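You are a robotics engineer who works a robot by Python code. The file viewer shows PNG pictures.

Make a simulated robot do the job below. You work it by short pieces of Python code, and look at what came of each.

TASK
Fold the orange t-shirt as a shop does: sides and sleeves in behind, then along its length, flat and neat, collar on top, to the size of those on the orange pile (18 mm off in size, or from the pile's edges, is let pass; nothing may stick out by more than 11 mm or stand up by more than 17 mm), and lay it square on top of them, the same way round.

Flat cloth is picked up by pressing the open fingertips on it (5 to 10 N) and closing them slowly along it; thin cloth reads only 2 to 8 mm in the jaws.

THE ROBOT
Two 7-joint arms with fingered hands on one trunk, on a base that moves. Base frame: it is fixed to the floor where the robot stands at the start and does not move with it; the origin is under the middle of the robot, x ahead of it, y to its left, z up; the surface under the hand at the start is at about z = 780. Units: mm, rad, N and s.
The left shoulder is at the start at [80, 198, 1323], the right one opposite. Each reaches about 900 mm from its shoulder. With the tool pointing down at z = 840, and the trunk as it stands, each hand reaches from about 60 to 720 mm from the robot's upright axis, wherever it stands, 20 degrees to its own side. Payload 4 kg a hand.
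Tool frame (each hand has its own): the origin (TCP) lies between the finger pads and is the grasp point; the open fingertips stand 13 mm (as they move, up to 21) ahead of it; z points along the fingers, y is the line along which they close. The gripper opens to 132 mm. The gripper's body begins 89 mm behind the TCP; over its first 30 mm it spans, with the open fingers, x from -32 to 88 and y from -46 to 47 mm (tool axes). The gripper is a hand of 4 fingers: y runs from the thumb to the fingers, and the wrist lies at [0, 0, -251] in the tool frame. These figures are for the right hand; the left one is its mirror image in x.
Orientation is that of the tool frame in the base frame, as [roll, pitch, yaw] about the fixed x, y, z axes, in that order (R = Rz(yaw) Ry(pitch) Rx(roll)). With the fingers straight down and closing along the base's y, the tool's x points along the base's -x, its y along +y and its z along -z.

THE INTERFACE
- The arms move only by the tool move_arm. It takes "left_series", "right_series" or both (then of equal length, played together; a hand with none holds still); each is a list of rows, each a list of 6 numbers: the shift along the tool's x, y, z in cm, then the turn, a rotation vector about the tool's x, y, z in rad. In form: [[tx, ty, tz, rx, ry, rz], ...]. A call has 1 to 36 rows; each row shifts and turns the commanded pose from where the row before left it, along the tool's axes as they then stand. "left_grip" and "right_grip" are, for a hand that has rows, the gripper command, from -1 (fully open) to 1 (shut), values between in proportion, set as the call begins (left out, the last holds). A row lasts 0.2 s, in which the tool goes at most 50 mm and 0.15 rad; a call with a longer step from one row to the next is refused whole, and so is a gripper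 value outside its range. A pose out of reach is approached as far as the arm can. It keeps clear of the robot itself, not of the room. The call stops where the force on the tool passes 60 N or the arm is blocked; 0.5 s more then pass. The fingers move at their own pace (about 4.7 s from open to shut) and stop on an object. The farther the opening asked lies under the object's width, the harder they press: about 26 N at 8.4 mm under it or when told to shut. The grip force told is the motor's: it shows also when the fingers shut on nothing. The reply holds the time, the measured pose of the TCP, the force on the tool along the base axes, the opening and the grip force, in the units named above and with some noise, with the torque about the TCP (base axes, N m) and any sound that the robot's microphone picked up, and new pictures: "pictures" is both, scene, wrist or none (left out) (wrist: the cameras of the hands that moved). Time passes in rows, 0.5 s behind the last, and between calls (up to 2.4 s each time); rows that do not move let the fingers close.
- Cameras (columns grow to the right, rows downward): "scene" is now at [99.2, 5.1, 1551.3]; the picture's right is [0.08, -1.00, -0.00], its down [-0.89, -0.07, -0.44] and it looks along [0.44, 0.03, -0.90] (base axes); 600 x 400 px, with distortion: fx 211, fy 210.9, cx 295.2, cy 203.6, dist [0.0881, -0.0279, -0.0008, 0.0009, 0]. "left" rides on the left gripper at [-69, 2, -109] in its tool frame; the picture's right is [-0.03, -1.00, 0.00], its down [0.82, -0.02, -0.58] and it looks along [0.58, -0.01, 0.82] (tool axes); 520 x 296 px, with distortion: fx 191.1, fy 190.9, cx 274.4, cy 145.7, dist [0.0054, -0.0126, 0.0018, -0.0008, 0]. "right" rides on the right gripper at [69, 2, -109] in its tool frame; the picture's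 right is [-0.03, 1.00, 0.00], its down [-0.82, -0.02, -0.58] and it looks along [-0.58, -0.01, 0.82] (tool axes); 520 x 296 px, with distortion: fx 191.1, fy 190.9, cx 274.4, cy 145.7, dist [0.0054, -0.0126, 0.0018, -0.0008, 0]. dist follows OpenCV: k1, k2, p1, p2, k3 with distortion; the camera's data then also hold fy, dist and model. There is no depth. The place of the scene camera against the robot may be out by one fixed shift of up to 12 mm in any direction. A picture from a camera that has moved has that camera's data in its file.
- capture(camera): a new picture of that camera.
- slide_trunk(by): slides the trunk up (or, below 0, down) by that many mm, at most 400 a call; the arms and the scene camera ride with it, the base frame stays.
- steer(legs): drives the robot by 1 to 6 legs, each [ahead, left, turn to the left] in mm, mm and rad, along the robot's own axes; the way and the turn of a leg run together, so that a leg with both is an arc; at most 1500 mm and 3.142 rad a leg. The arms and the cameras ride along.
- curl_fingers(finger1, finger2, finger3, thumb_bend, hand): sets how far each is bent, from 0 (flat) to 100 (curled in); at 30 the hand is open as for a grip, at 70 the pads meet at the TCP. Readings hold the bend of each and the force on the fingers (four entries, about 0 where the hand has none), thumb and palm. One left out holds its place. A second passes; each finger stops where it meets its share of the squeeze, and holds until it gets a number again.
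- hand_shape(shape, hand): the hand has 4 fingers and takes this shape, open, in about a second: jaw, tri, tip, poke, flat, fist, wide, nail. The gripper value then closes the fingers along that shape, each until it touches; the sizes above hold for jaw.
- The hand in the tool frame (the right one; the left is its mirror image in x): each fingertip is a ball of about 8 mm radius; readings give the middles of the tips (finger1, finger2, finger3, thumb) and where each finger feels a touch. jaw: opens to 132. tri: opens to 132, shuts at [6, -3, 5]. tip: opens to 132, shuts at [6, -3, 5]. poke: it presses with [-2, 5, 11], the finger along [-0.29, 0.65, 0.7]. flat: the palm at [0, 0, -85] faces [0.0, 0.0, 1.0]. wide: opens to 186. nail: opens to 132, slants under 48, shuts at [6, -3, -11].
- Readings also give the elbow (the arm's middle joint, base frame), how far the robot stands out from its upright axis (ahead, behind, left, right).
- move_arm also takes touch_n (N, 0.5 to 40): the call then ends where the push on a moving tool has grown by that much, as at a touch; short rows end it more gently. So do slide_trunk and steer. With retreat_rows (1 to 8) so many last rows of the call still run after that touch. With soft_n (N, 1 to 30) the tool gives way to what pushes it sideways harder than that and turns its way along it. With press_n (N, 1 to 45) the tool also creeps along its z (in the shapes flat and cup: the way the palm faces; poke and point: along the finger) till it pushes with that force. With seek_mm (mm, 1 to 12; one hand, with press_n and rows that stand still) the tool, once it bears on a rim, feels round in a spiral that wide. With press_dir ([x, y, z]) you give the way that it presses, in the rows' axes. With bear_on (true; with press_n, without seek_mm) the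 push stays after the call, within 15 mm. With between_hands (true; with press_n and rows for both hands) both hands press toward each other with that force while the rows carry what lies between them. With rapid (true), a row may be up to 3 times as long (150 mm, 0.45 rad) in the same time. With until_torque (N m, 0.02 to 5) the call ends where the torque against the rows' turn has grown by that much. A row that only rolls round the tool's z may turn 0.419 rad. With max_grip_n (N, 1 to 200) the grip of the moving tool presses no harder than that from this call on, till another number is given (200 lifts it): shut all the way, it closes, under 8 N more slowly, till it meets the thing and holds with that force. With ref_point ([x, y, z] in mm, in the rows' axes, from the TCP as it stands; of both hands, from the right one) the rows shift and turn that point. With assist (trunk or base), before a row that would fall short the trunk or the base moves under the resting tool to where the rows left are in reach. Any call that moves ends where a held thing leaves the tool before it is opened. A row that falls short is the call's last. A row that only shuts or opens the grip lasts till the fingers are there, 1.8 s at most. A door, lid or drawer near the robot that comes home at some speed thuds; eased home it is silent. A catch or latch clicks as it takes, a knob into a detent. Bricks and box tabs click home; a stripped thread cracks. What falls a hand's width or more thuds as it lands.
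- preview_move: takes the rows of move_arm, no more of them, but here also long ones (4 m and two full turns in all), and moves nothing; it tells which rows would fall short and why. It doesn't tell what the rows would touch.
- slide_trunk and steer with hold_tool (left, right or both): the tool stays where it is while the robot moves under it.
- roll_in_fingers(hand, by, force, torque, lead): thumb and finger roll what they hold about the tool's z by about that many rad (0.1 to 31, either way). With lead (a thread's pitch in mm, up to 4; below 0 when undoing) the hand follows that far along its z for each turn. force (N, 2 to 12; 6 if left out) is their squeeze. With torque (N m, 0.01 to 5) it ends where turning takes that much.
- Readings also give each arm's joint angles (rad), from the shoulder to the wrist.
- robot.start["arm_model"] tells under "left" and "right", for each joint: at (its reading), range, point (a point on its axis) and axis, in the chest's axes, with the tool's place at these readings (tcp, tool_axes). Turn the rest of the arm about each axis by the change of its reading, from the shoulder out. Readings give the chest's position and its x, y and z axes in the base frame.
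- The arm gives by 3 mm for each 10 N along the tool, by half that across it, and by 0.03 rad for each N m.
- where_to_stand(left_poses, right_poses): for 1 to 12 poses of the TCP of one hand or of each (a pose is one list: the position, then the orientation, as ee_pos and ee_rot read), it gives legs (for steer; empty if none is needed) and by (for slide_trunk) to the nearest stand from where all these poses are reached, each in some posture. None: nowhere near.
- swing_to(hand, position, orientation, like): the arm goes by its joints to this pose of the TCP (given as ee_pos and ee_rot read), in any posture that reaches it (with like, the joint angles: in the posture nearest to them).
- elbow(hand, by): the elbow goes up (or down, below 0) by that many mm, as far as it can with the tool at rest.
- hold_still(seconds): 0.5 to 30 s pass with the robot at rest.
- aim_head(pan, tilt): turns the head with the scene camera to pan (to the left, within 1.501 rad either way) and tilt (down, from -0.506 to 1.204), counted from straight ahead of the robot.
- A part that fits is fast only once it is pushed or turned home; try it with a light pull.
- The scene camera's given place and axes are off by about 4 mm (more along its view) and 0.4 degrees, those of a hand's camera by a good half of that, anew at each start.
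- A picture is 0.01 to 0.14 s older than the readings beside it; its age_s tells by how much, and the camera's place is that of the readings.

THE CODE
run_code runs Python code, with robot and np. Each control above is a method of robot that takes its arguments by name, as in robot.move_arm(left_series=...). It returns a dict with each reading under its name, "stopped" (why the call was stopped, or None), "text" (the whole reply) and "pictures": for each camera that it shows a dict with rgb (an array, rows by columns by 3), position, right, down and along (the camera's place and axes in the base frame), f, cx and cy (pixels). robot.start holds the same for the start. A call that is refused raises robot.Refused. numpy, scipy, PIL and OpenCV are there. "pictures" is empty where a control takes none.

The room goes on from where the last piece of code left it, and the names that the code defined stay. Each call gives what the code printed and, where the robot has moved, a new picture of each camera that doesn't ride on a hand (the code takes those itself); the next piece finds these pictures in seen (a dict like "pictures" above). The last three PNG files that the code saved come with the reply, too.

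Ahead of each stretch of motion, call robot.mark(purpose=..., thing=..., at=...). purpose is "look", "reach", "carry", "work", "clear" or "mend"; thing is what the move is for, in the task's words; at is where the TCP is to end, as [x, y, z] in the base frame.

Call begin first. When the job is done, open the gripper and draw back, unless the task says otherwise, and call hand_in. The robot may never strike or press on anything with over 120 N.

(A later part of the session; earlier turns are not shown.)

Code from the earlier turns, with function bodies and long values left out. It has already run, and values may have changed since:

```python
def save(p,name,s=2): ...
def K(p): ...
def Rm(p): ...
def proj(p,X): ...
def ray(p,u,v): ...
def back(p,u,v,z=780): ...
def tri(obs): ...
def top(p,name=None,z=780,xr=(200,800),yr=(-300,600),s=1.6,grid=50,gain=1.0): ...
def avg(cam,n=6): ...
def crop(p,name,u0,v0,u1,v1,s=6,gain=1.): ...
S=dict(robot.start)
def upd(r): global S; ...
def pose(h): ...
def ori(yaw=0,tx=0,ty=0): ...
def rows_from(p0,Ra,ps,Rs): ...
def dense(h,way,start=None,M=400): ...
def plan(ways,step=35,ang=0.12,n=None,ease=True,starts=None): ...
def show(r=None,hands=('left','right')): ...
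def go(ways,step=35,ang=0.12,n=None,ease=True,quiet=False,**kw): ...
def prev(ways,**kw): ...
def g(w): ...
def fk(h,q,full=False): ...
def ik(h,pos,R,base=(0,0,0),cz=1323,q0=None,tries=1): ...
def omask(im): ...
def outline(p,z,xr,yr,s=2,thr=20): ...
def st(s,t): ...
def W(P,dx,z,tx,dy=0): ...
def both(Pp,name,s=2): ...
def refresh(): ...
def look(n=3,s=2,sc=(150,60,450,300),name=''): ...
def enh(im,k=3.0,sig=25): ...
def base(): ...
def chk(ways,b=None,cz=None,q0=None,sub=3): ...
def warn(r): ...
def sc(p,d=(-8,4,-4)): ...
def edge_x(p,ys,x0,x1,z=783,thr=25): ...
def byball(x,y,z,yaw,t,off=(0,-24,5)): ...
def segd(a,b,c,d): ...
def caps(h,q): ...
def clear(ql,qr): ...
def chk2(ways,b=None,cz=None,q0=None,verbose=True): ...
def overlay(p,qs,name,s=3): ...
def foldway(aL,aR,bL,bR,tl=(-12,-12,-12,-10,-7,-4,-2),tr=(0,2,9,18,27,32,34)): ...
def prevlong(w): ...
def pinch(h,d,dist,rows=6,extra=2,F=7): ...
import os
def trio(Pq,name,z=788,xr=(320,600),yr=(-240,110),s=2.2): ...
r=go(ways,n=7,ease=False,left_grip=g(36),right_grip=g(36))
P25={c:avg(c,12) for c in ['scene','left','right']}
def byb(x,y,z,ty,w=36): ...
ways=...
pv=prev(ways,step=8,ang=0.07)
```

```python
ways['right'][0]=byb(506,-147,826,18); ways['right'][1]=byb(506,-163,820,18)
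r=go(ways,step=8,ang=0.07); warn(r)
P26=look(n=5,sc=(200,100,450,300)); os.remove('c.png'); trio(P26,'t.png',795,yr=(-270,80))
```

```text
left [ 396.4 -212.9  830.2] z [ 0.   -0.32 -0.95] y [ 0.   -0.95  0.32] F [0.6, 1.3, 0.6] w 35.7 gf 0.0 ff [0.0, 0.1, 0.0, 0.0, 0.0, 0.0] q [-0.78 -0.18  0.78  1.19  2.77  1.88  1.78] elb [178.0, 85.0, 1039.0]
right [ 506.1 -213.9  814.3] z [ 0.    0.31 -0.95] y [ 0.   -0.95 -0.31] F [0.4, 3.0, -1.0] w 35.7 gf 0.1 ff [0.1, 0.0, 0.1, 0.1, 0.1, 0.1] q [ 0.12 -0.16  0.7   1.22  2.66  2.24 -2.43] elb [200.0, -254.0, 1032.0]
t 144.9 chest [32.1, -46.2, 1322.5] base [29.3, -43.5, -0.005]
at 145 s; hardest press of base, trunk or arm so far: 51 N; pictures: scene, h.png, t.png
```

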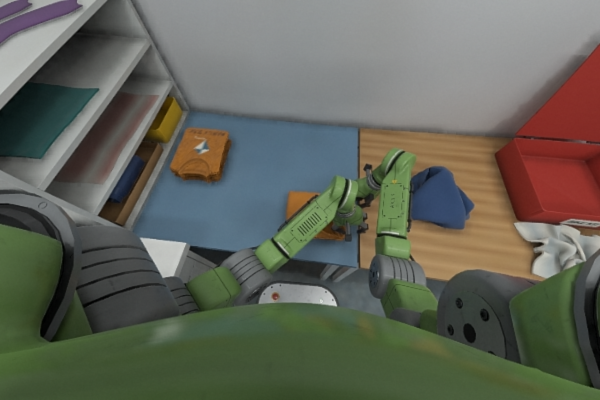

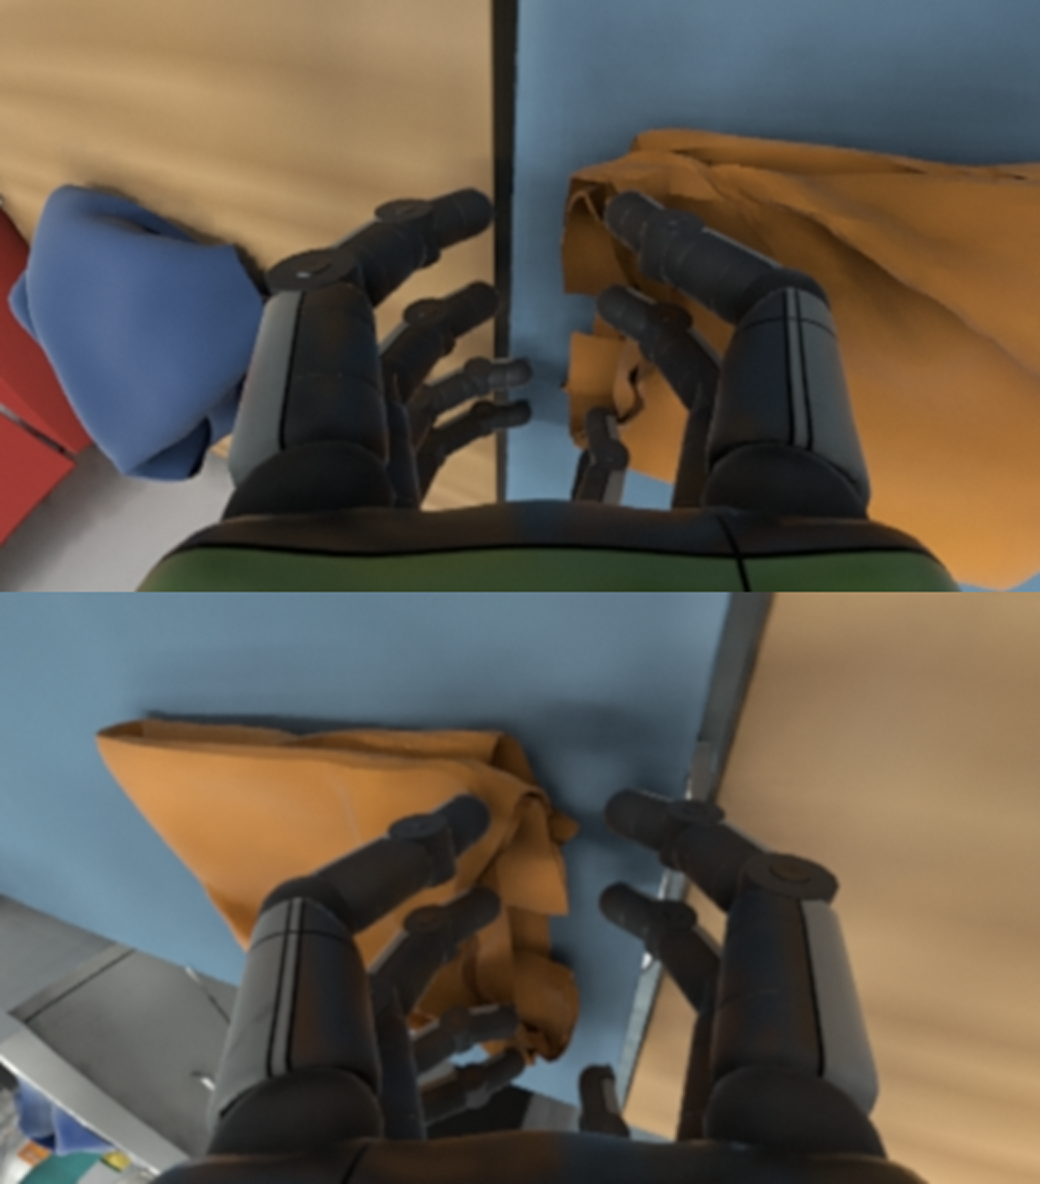

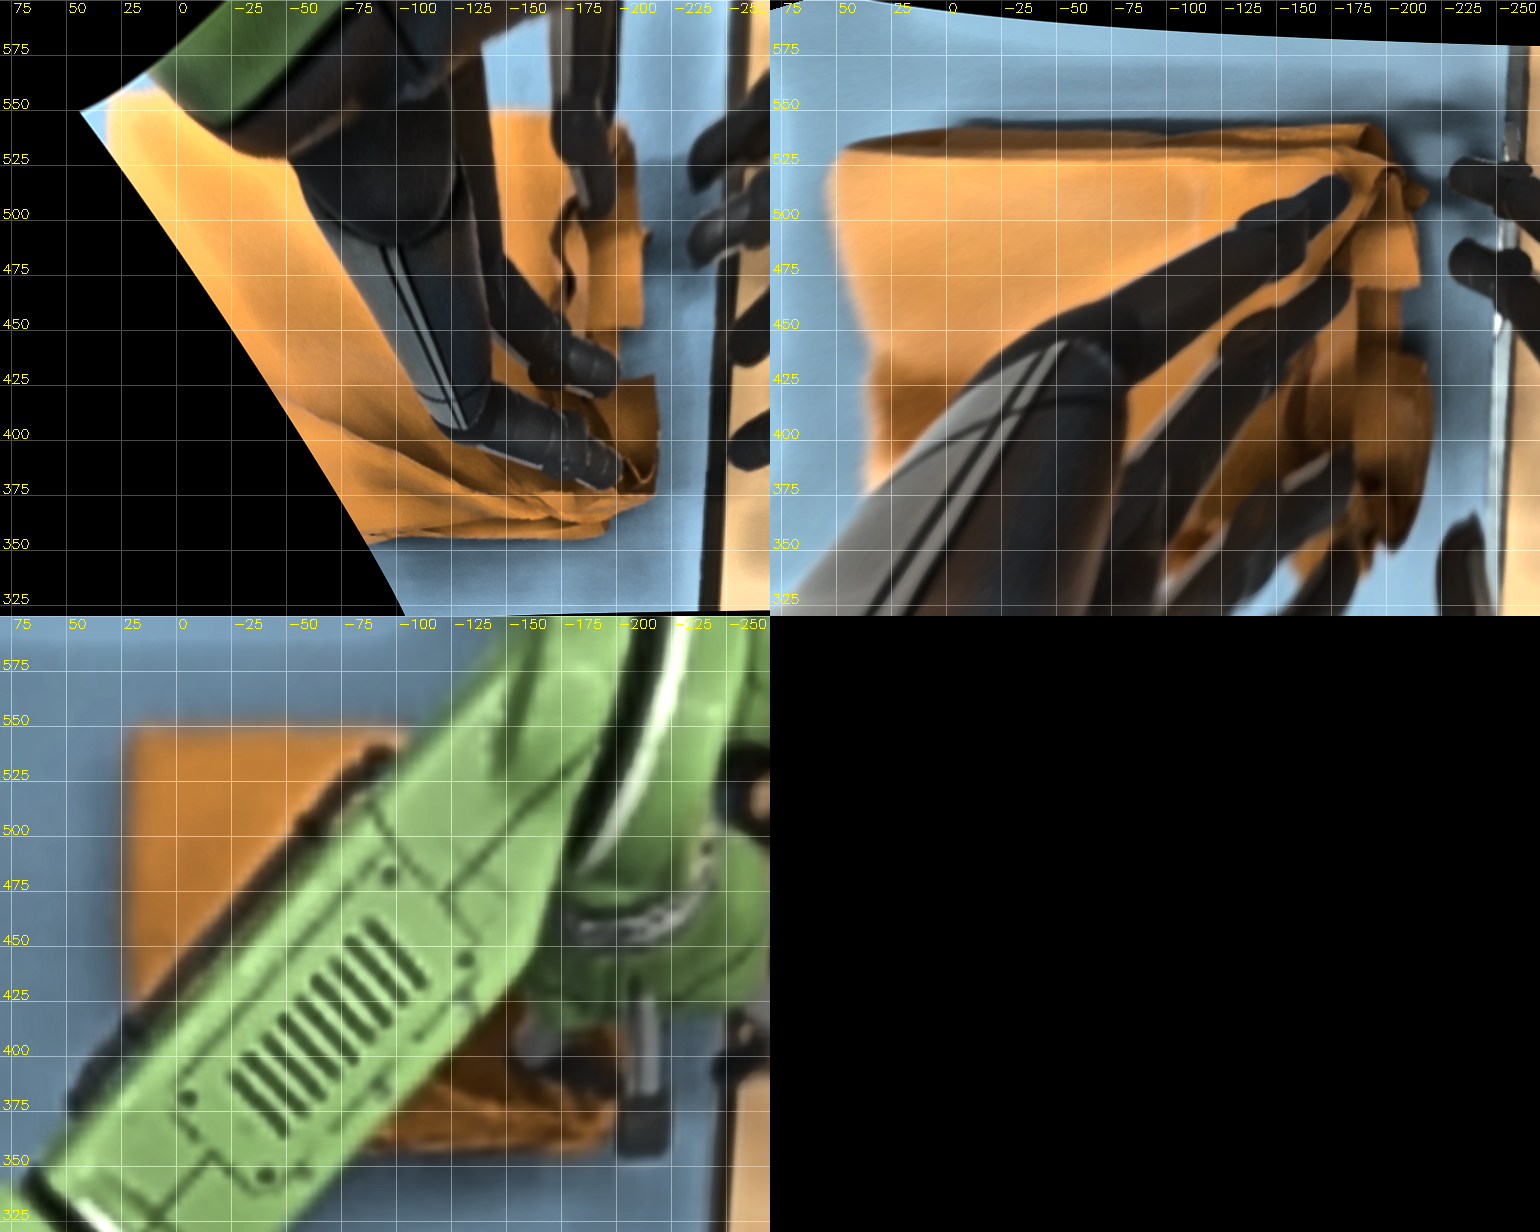

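```python
import inspect
P=look(3)
print({k:S[k] for k in S if k not in ('pictures','text')})
```

```text
{'stopped': None, 't': 144.9, 'left_ee_pos': [396.4, -212.9, 830.2], 'left_ee_rot': [2.815, -0.002, 0.005], 'left_wrist_force': [0.6, 1.3, 0.6], 'left_moment': [-0.12, 0.06, -0.2], 'left_grip_width': 35.7, 'left_finger_force': 0.0, 'left_shape': 'jaw', 'left_bend': [59.0, 59.0, 59.0, 59.0], 'left_finger forces': [0.0, 0.1, 0.0, 0.0, 0.0, 0.0], 'left_fingertips': [[-18.3, 25.3, 5.1], [17.6, 25.8, 5.1], [18.2, -25.8, 5.3], [-18.6, -26.3, 5.1]], 'left_joint angles': [-0.782, -0.178, 0.778, 1.187, 2.768, 1.878, 1.784], 'left_elbow': [178.0, 85.0, 1039.0], 'right_ee_pos': [506.1, -213.9, 814.3], 'right_ee_rot': [-2.822, -0.002, 0.0], 'right_wrist_force': [0.4, 3.0, -1.0], 'right_moment': [-0.4, 0.24, -0.03], 'right_grip_width': 35.7, 'right_finger_force': 0.1, 'right_shape': 'jaw', 'right_bend': [59.0, 59.0, 59.0, 59.0], 'right_finger forces': [0.1, 0.0, 0.1, 0.1, 0.1, 0.1], 'right_fingertips': [[18.5, 26.4, 5.2], [-17.9, 26.1, 5.2], [-18.0, -25.8, 5.3], [18.3, -25.8, 4.8]], 'right_joint angles': [0.119, -0.155, 0.7, 1.218, 2.663, 2.239, -2.429], 'right_elbow': [200.0, -254.0, 1032.0], 'trunk travel left (down, up)': [-736.0, 104.0], 'robot x, y, heading': [29.3, -43.5, -0.005], 'stands out': [570.0, 280.0, 300.0, 300.0], 'chest position': [32.1, -46.2, 1322.5], 'chest axes': [[1.0, -0.0039, -0.0017], [0.0039, 1.0, 0.0008], [0.0017, -0.0008, 1.0]], 'head pan, tilt': [0.077, 1.112], 'arm_model': {'left': {'at': [-0.13806, -1.0081, 1.66051, 1.39853, 1.88129, 2.82394, -2.69374], 'range': [[-1.8675, 1.8675], [-1.15192, 2.16421], [-0.45379, 1.65806], [0.03491, 2.56563], [-2.86234, 2.86234], [-2.86234, 2.86234], [-3.00197, 3.00197]], 'point': [[78.9, 197.5, 100.2], [79.0, 197.5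, 0.2], [-61.6, 217.1, -89.5], [67.8, 199.1, -201.0], [170.1, 184.9, -187.8], [352.3, 159.6, -91.8], [352.3, 159.6, -161.8]], 'axis': [[-0.0008, 0.0, 1.0], [-0.1375, -0.9905, -0.0001], [-0.1375, -0.9905, -0.0001], [-0.1375, -0.9905, -0.0001], [-0.8781, 0.122, -0.4626], [-0.7807, 0.3754, 0.4996], [-0.0005, 0.0005, 1.0]], 'slides': [False, False, False, False, False, False, False], 'tcp': [352.4, 159.5, -343.1], 'tool_axes': [[-1.0, 0.0002, -0.0004], [0.0002, 1.0, -0.0005], [0.0005, -0.0005, -1.0]]}, 'right': {'at': [-0.13456, -0.99519, 1.64078, 1.41407, 1.85005, 2.85937, 0.40963], 'range': [[-1.8675, 1.8675], [-1.15192, 2.16421], [-0.45379, 1.65806], [0.03491, 2.56563], [-2.86234, 2.86234], [-2.86234, 2.86234], [-3.00197, 3.00197]], 'point': [[78.9, -197.5, 100.2], [79.0, -197.5, 0.2], [-60.5, -216.4, -91.3], [68.2, -199.0, -203.7], [170.4, -185.2, -189.5], [351.8, -160.6, -92.0], [351.8, -160.5, -162.0]], 'axis': [[0.0008, 0.0, -1.0], [0.1341, -0.991, 0.0001], [0.1341, -0.991, 0.0001], [0.1341, -0.991, 0.0001], [0.8745, 0.1184, 0.4704], [0.7934, 0.3481, -0.4993], [0.0001, 0.0021, -1.0]], 'slides': [False, False, False, False, False, False, False], 'tcp': [351.9, -160.1, -343.3], 'tool_axes': [[-1.0, -0.0028, -0.0001], [-0.0028, 1.0, 0.0021], [0.0001, 0.0021, -1.0]]}}, "left joints allow a turn about the tool's z of": [4.712, -1.222], "right joints allow a turn about the tool's z of": [5.411, -0.524], 'left_mean force': [0.49, 1.18, 0.23], 'right_mean force': [-0.13, 3.38, 8.41], 'right hand out of reach, approached as far as the arm can': 'row 1', 'the left upper arm leant on something, up to 50 N': '', 'hardest press of base, trunk or arm so far': '51 N', 'stops so far': 2, 'stopped in row 33 (right hand)': 'the arm was blocked; the commanded pose is now the measured one',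 'the left upper arm leant on something, up to 56 N': '', 'stopped in row 3 (left hand)': "the arm was blocked (upper arm on the robot's body); the commanded pose is now the measured one", 'the left upper arm leant on something, up to 21 N': ''}
at 145 s; hardest press of base, trunk or arm so far: 51 N; pictures: h.png, c.png
```

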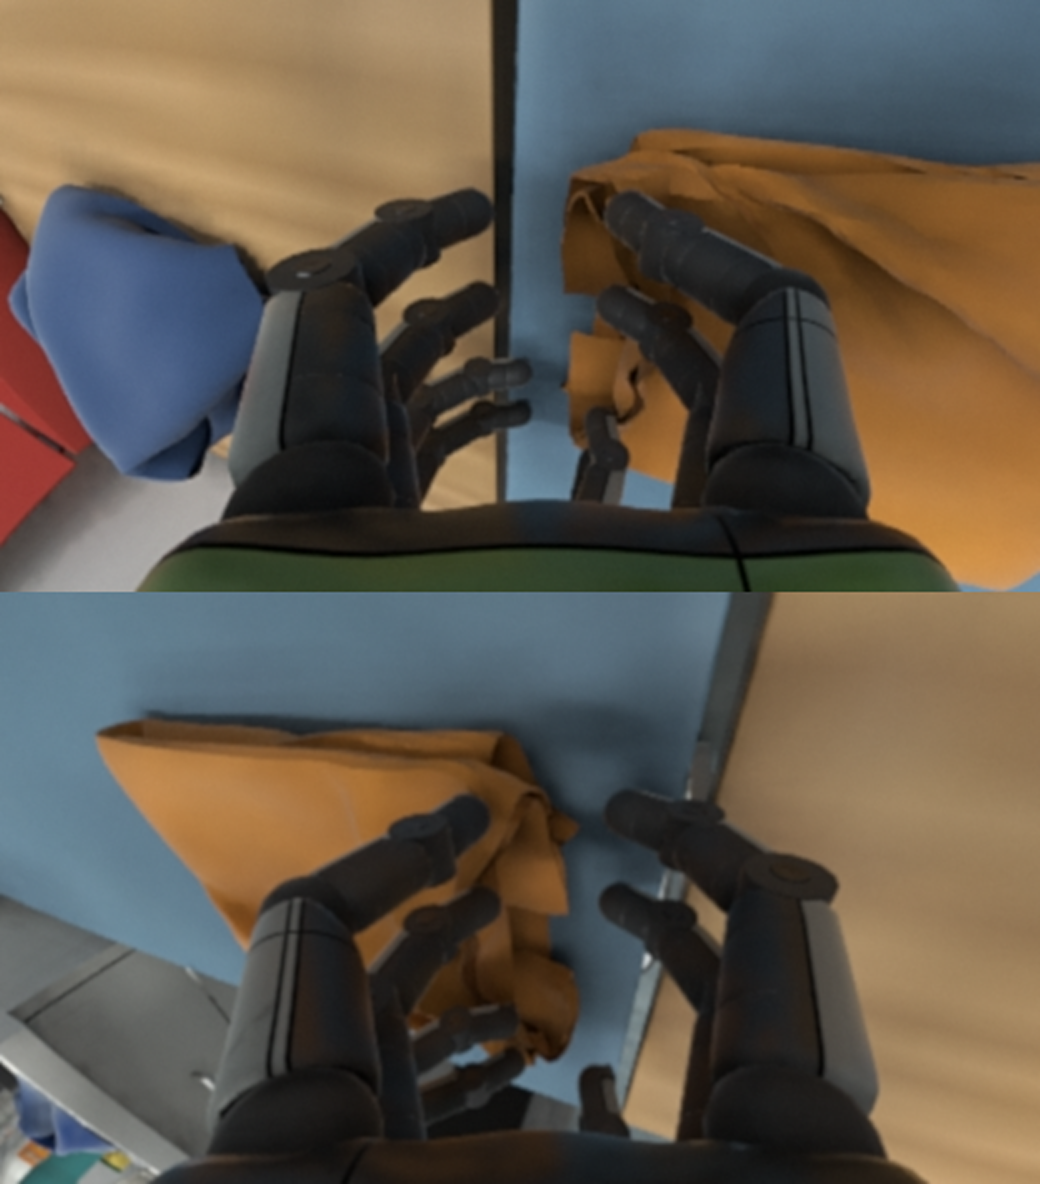

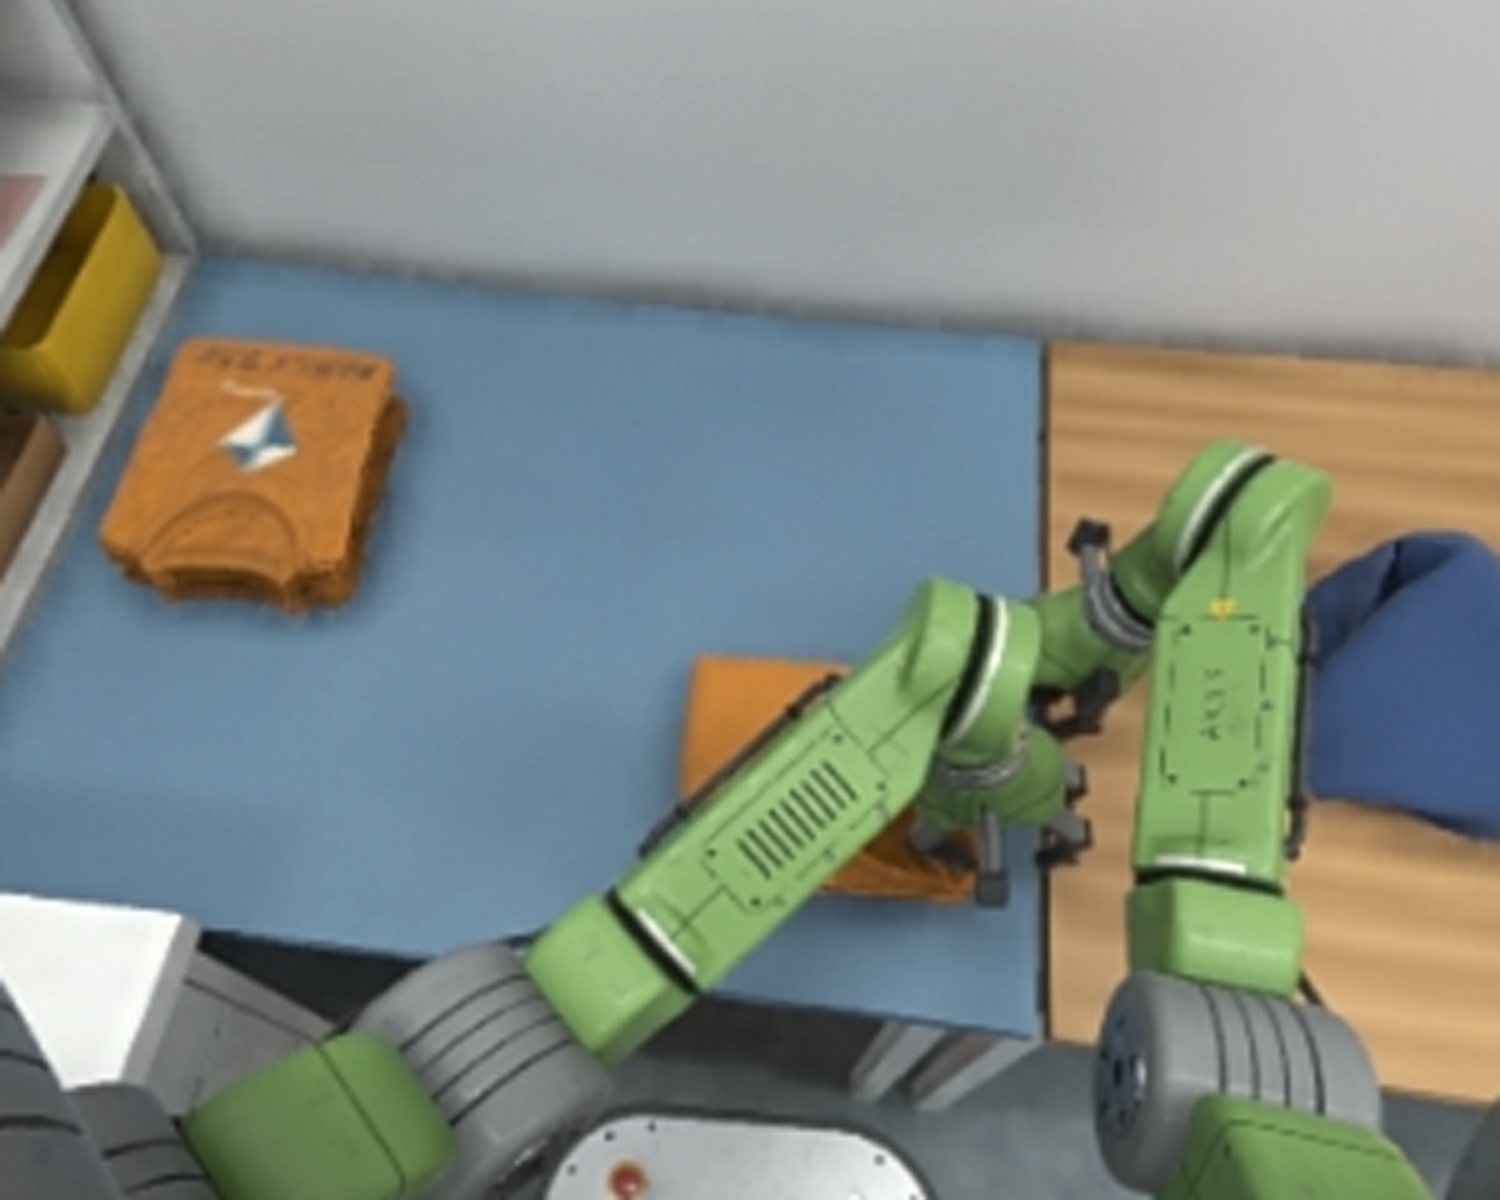

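```python
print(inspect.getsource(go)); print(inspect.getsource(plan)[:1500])
crop(P['left'],'a.png',250,50,400,260,7,1.6)
crop(P['right'],'b.png',200,50,340,260,7,1.5)
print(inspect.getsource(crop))
```

```text
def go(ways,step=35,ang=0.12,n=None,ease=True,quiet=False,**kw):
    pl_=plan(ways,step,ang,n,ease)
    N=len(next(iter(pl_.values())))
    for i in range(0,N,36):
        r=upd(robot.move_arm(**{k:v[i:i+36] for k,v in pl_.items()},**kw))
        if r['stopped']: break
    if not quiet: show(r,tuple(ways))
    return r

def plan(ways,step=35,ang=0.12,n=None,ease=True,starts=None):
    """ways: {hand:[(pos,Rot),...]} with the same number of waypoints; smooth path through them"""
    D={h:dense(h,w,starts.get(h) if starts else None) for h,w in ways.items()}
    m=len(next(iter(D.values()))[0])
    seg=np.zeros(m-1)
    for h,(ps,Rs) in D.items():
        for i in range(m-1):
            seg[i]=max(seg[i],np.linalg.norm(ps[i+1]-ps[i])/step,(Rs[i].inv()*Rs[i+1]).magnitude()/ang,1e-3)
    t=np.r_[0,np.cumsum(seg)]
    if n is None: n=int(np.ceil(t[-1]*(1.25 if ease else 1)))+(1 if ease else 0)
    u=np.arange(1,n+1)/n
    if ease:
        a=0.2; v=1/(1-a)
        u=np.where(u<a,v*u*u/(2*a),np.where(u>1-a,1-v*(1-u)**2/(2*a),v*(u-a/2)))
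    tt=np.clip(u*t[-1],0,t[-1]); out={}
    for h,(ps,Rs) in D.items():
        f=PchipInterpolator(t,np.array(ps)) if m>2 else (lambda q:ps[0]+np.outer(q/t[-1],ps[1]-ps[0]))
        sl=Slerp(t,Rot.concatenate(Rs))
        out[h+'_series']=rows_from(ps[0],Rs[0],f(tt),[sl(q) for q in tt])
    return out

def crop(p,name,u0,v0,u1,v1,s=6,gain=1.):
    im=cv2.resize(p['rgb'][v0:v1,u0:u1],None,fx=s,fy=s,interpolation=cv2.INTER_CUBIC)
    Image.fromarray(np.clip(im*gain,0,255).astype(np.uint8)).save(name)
at 145 s; hardest press of base, trunk or arm so far: 51 N; pictures: a.png, b.png
```

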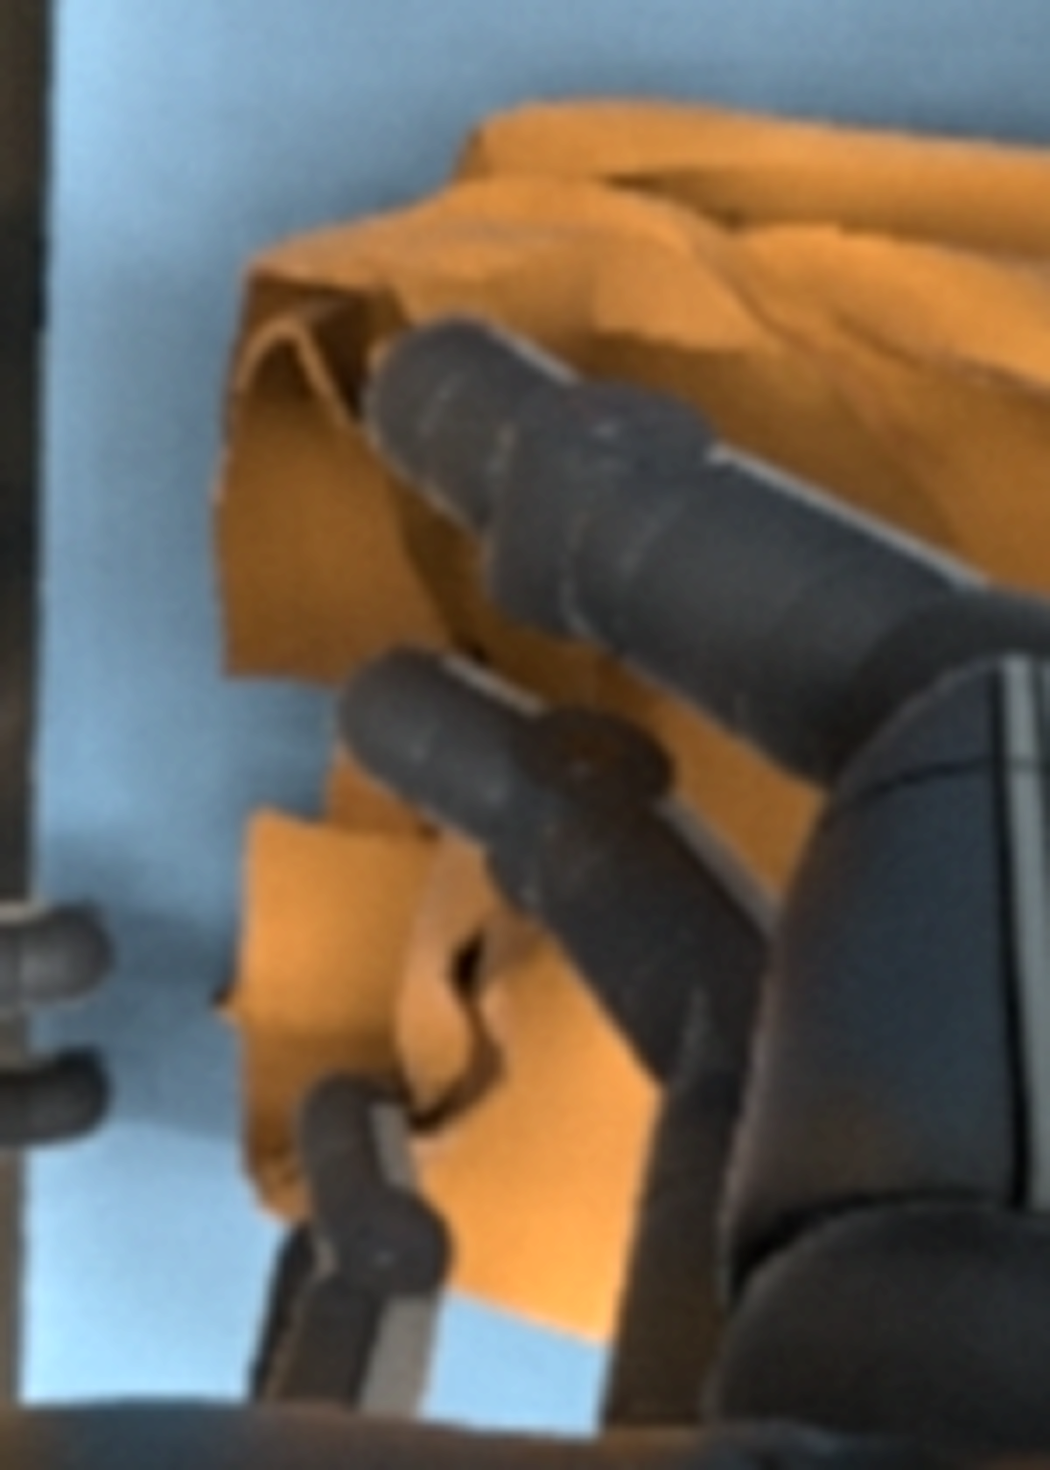

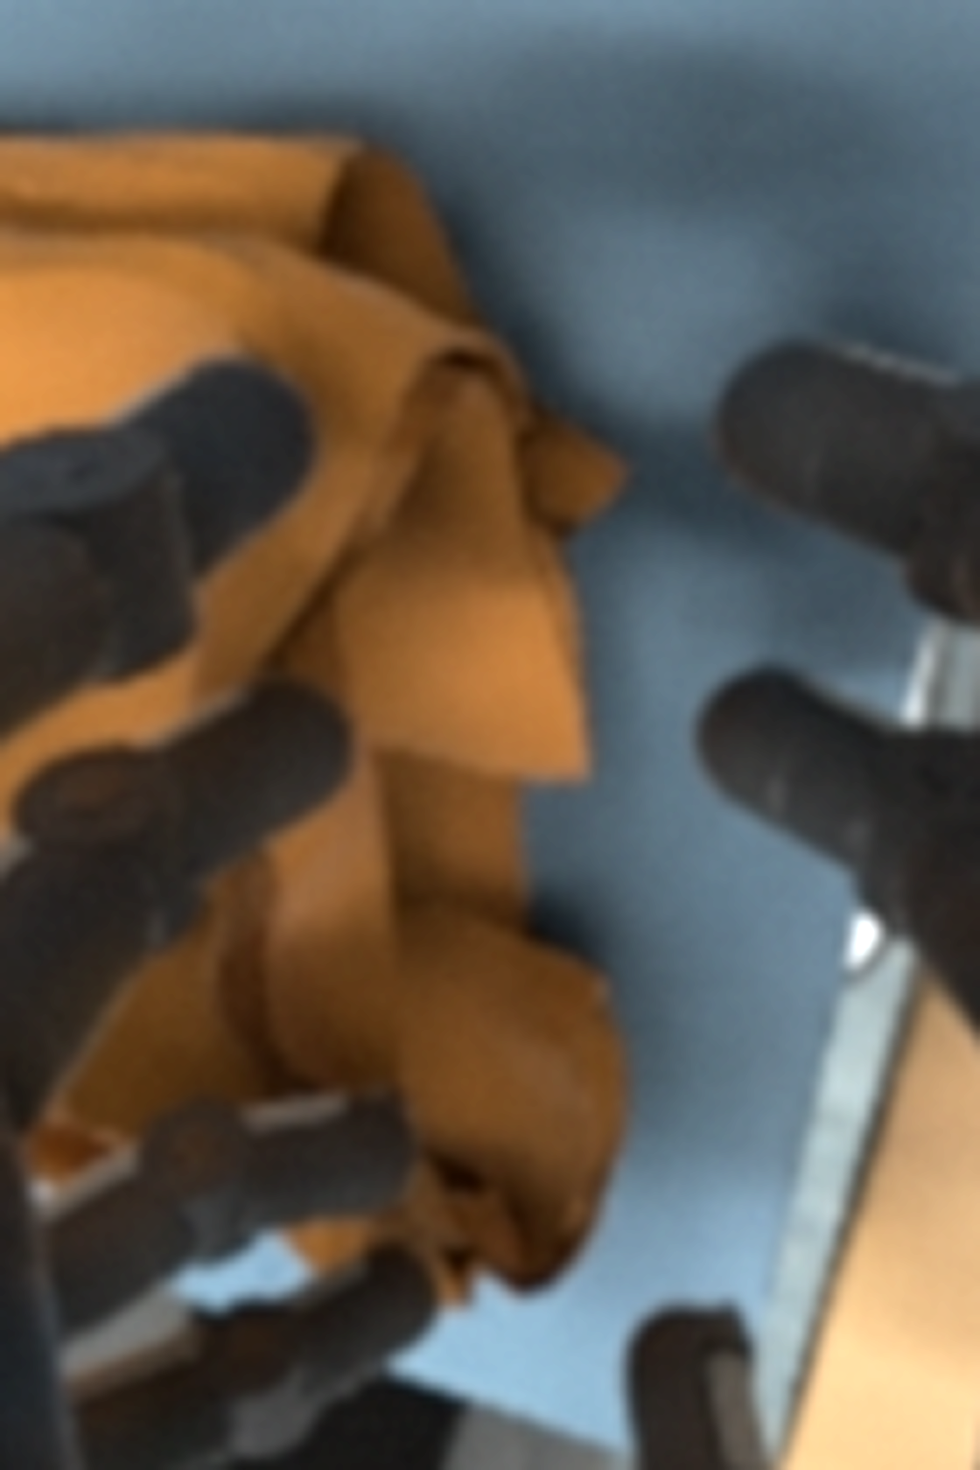

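```python
for h in ('left','right'):
    p,R=pose(h); print(h,[ (p+R.apply(t)).round(0) for t in S[h+'_fingertips']])
pl,Rl=pose('left'); pr,Rr=pose('right')
W={'left':[(pl+[0,-14,-4],Rl),(pl+[0,-27,-6],Rl)],'right':[(pr+[0,-14,-3],Rr),(pr+[0,-27,-4],Rr)]}
q=chk2(W); r=prev(W,step=6)
```

```text
left [array([ 378., -239.,  833.]), array([ 414., -239.,  834.]), array([ 415., -190.,  817.]), array([ 378., -190.,  817.])]
right [array([ 525., -237.,  801.]), array([ 488., -237.,  801.]), array([ 488., -188.,  817.]), array([ 524., -188.,  818.])]
0 {'left': np.float64(0.0), 'right': np.float64(0.0)} (24, 'wr', 'fb') [-0.8  -0.13  0.75  1.15  2.78  1.85  1.82] [ 0.15 -0.15  0.69  1.2   2.67  2.24 -2.46] uaL [  64.  214. -166.] uaR [  55. -194. -166.]
1 {'left': np.float64(0.0), 'right': np.float64(0.0)} (20, 'wr', 'fb') [-0.83 -0.09  0.73  1.12  2.78  1.82  1.85] [ 0.18 -0.14  0.69  1.18  2.66  2.24 -2.5 ] uaL [  69.  209. -167.] uaR [  56. -193. -166.]
7 rows
every row is in reach
left fingertips at the last pose, as now bent (base frame): [[378.0, -266.0, 828.0], [414.0, -266.0, 828.0], [414.0, -217.0, 812.0], [377.0, -217.0, 811.0]]
right fingertips at the last pose, as now bent (base frame): [[524.0, -264.0, 798.0], [488.0, -264.0, 798.0], [488.0, -215.0, 814.0], [524.0, -215.0, 814.0]]
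at 145 s; hardest press of base, trunk or arm so far: 51 N; pictures: scene
```

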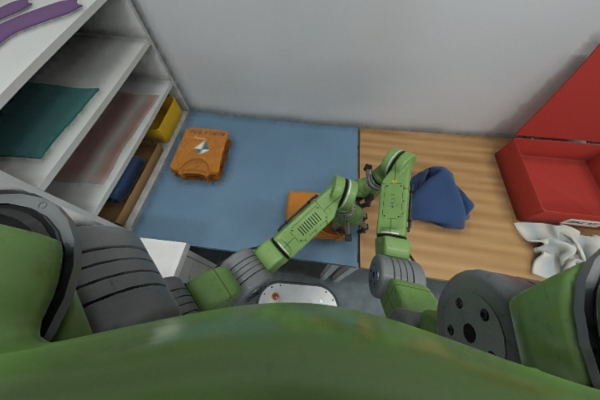

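```python
robot.mark(purpose='work',thing='orange t-shirt: smooth the hem flat',at=[450,-240,817])
r=go(W,step=6); warn(r)
P=look(3,sc=(260,150,400,270))
```

```text
left [ 395.8 -240.   824.5] z [ 0.   -0.32 -0.95] y [ 0.   -0.95  0.32] F [0.5, 0.6, 0.8] w 35.7 gf 0.0 ff [0.0, 0.0, 0.0, 0.1, 0.1, 0.0] q [-0.83 -0.09  0.73  1.12  2.78  1.83  1.85] elb [187.0, 68.0, 1042.0]
right [ 506.4 -241.4  810.4] z [ 0.    0.31 -0.95] y [ 0.   -0.95 -0.31] F [-0.2, 4.0, -0.4] w 35.7 gf 0.0 ff [0.0, 0.1, 0.1, 0.0, 0.0, 0.0] q [ 0.19 -0.14  0.7   1.19  2.66  2.25 -2.5 ] elb [203.0, -261.0, 1033.0]
t 146.8 chest [32.1, -46.4, 1322.5] base [29.3, -43.5, -0.005]
at 147 s; hardest press of base, trunk or arm so far: 51 N; pictures: scene, h.png, c.png
```

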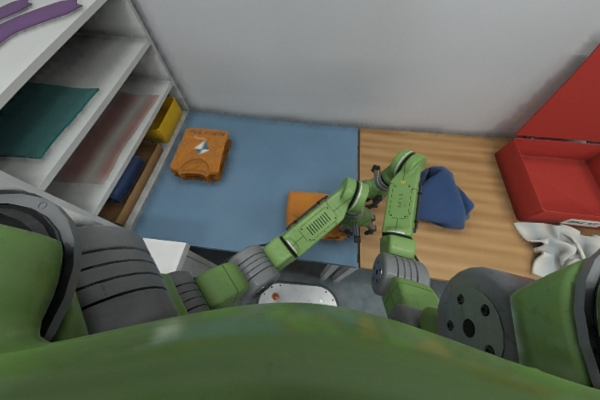

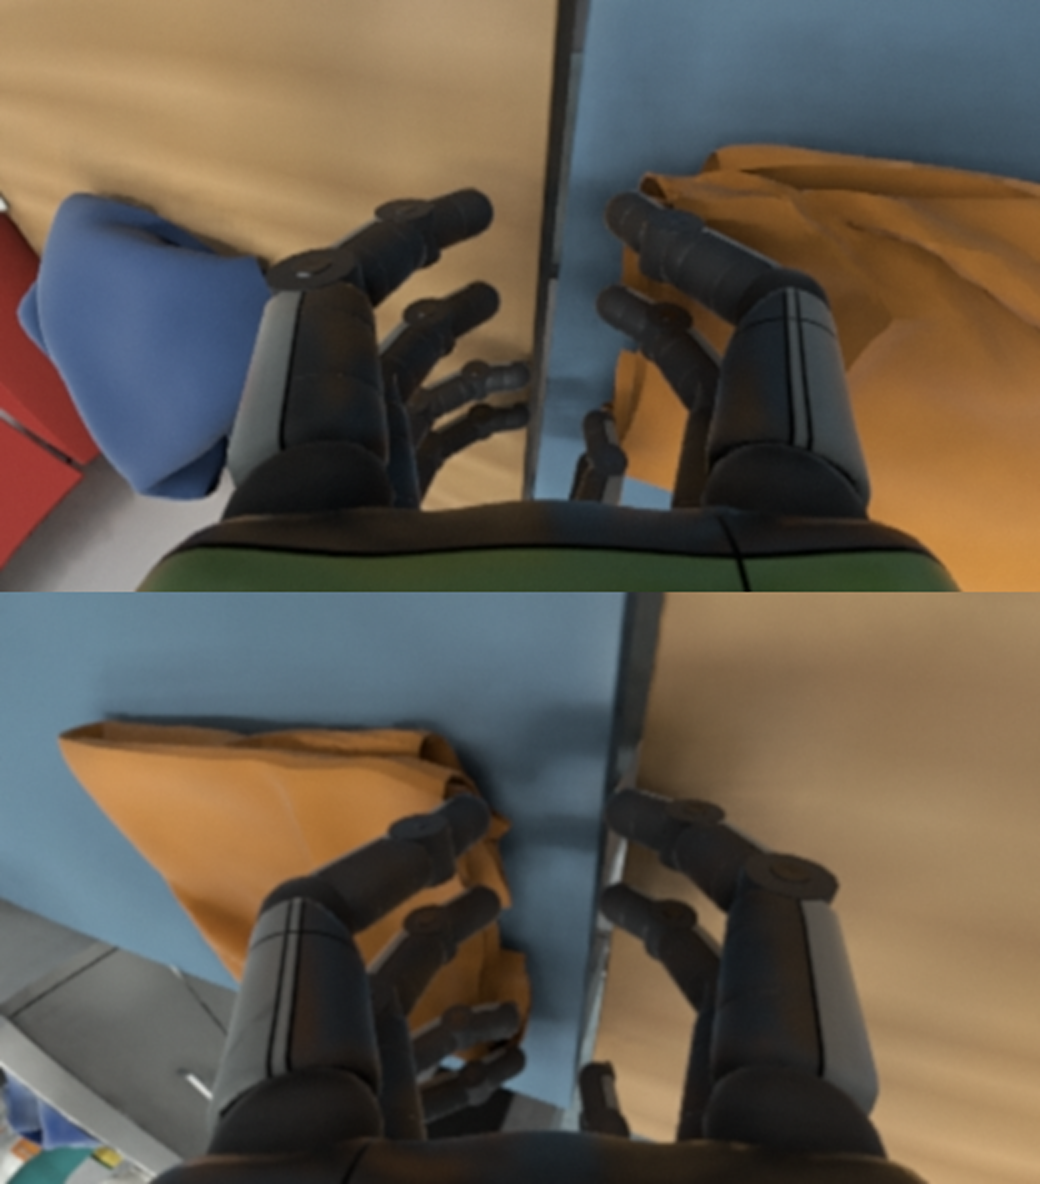

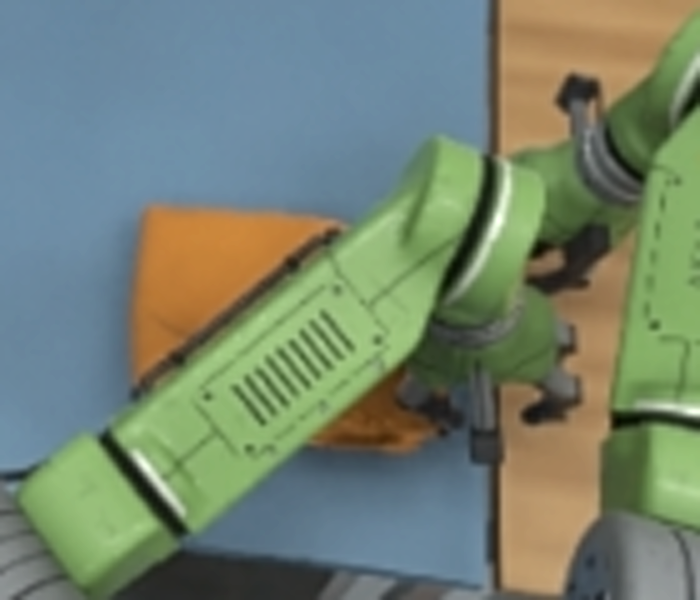

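```python
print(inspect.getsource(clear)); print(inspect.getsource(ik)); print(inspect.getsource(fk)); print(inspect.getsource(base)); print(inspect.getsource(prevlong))
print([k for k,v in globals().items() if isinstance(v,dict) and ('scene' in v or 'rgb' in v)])
crop(P['scene'],'c.png',0,0,260,300,4,1.2)
```

```text
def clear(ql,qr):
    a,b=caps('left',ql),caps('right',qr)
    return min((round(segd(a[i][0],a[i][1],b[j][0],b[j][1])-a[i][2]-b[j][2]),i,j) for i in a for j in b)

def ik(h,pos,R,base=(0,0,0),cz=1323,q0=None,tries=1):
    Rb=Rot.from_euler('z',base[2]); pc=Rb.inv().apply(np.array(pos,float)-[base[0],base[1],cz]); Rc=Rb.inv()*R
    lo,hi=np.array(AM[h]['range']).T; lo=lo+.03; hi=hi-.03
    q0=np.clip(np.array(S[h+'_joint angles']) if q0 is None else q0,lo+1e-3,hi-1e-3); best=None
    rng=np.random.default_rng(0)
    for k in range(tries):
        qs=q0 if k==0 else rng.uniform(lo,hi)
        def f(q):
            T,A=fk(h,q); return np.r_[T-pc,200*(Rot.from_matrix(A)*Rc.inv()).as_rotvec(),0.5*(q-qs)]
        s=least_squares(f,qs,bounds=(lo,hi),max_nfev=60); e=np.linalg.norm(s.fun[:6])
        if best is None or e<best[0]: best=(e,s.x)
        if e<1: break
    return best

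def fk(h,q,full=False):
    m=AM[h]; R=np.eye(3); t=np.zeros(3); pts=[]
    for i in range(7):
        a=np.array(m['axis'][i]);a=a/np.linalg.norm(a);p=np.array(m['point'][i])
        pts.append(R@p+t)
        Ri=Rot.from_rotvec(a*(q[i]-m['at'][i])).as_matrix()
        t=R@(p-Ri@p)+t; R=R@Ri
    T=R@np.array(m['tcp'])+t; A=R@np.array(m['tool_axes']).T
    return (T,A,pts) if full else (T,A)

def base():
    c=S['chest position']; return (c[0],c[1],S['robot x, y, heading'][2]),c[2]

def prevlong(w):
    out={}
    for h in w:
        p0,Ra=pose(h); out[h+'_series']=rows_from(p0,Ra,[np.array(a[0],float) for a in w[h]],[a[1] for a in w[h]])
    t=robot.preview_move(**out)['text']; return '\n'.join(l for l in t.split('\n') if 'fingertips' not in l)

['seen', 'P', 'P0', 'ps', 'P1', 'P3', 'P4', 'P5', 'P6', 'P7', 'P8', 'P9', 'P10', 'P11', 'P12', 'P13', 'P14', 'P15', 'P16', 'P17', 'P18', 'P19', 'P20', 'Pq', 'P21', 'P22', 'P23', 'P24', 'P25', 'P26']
at 147 s; hardest press of base, trunk or arm so far: 51 N; pictures: c.png
```

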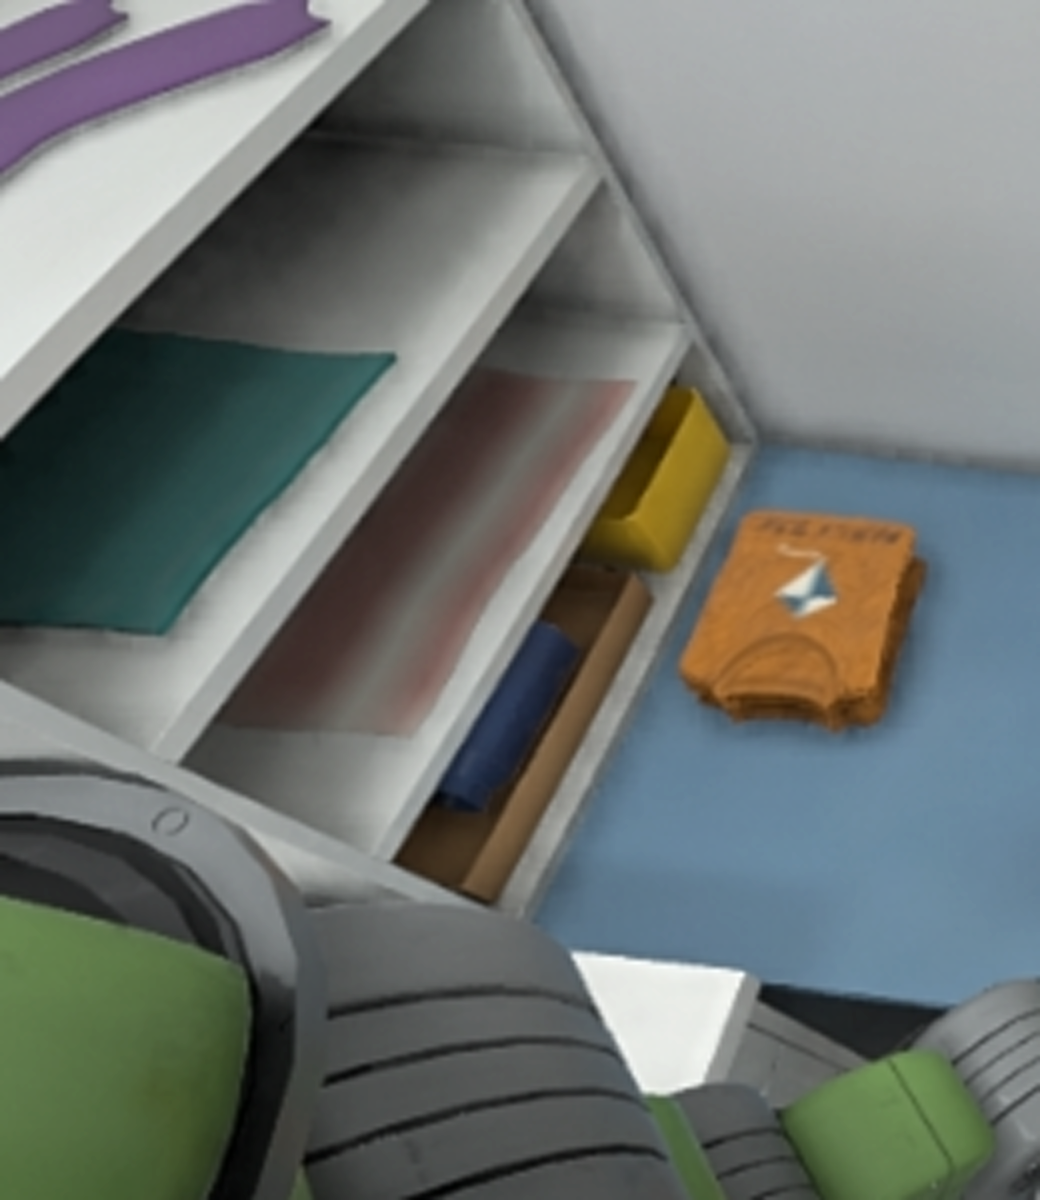

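```python
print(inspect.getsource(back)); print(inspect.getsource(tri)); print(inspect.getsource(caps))
p=sc(P['scene'])
for nm,(u,v) in {'bottom far':(750/4,445/4),'bottom near':(520/4,918/4),'cab corner':(752/4,972/4),'cab left':(572/4,952/4),'cab r near':(720/4,1085/4)}.items():
    print(nm,[back(p,[(u,v)],z).round(0) for z in (780,800,850,900)])
for k in ['P0','P1','P3','P10','P15','P20','P22','P24','P26']:
    d=globals()[k]; 
    if 'scene' in d: print(k,np.round(d['scene']['position']))
print(np.round(P['scene']['position']))
```

```text
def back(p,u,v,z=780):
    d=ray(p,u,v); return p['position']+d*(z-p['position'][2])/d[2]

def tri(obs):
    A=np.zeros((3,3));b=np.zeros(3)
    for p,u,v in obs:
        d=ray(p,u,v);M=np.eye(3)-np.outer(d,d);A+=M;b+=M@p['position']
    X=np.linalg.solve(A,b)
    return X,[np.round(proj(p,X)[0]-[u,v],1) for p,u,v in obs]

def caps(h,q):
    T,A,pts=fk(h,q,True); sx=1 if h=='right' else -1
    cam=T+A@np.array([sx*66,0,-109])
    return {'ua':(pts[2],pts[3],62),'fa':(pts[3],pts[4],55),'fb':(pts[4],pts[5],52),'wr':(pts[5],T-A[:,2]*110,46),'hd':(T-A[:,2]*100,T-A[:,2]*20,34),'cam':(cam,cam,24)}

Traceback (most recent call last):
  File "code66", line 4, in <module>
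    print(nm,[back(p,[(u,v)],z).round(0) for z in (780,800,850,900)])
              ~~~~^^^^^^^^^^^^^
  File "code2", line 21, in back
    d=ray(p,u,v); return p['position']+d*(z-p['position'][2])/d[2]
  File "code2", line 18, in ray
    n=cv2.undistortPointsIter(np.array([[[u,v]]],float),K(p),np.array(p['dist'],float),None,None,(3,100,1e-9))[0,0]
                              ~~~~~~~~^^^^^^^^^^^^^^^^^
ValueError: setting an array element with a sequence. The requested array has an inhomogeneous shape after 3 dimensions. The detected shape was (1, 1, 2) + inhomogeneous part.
at 147 s; hardest press of base, trunk or arm so far: 51 N; pictures: none, as the robot has not moved
```

```python
for nm,(u,v) in {'bottom far':(750/4,445/4),'bottom near':(520/4,918/4),'cab corner':(752/4,972/4),'cab left':(572/4,952/4),'cab r near':(720/4,1085/4)}.items():
    print(nm,[back(p,u,v,z).round(0) for z in (780,800,850,900)])
def ony(p,u,v,y):
    d=ray(p,u,v); return p['position']+d*(y-p['position'][1])/d[1]
for nm,(u,v) in {'b2 far':(686/4,325/4),'b2 near':(385/4,855/4),'b3 far':(590/4,158/4),'b3 near':(155/4,752/4),'top a':(405/4,0),'top b':(0,388/4)}.items():
    print(nm,[ony(p,u,v,y).round(0) for y in (530,550,570)])
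for k in ['P0','P1','P3','P10','P15','P20','P22','P24','P26']:
    d=globals()[k]; 
    if 'scene' in d: print(k,np.round(d['scene']['position']))
print(np.round(P['scene']['position']))
```

```text
bottom far [array([971., 561., 780.]), array([949., 545., 800.]), array([894., 506., 850.]), array([838., 467., 900.])]
bottom near [array([350., 590., 780.]), array([344., 574., 800.]), array([329., 533., 850.]), array([314., 492., 900.])]
cab corner [array([312., 368., 780.]), array([307., 358., 800.]), array([295., 331., 850.]), array([282., 305., 900.])]
cab left [array([321., 532., 780.]), array([316., 517., 800.]), array([303., 480., 850.]), array([290., 443., 900.])]
cab r near [array([214., 365., 780.]), array([212., 354., 800.]), array([206., 328., 850.]), array([200., 302., 900.])]
b2 far [array([932., 530., 959.]), array([961., 550., 939.]), array([990., 570., 918.])]
b2 near [array([328., 530., 984.]), array([335., 550., 965.]), array([343., 570., 945.])]
b3 far [array([ 928.,  530., 1108.]), array([ 957.,  550., 1093.]), array([ 985.,  570., 1077.])]
b3 near [array([ 325.,  530., 1129.]), array([ 332.,  550., 1114.]), array([ 340.,  570., 1100.])]
top a [array([ 832.,  530., 1249.]), array([ 857.,  550., 1239.]), array([ 882.,  570., 1228.])]
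top b [array([ 440.,  530., 1264.]), array([ 451.,  550., 1254.]), array([ 463.,  570., 1244.])]
P0 [  99.    5. 1551.]
P1 [ 102.    6. 1551.]
P3 [ 183.   25. 1549.]
P10 [ 138.   45. 1494.]
P15 [ 135.   45. 1505.]
P20 [ 130.  -41. 1508.]
P22 [ 130.  -40. 1558.]
P24 [ 130.  -41. 1558.]
P26 [ 130.  -42. 1551.]
[ 131.  -42. 1551.]
at 147 s; hardest press of base, trunk or arm so far: 51 N; pictures: none, as the robot has not moved
```

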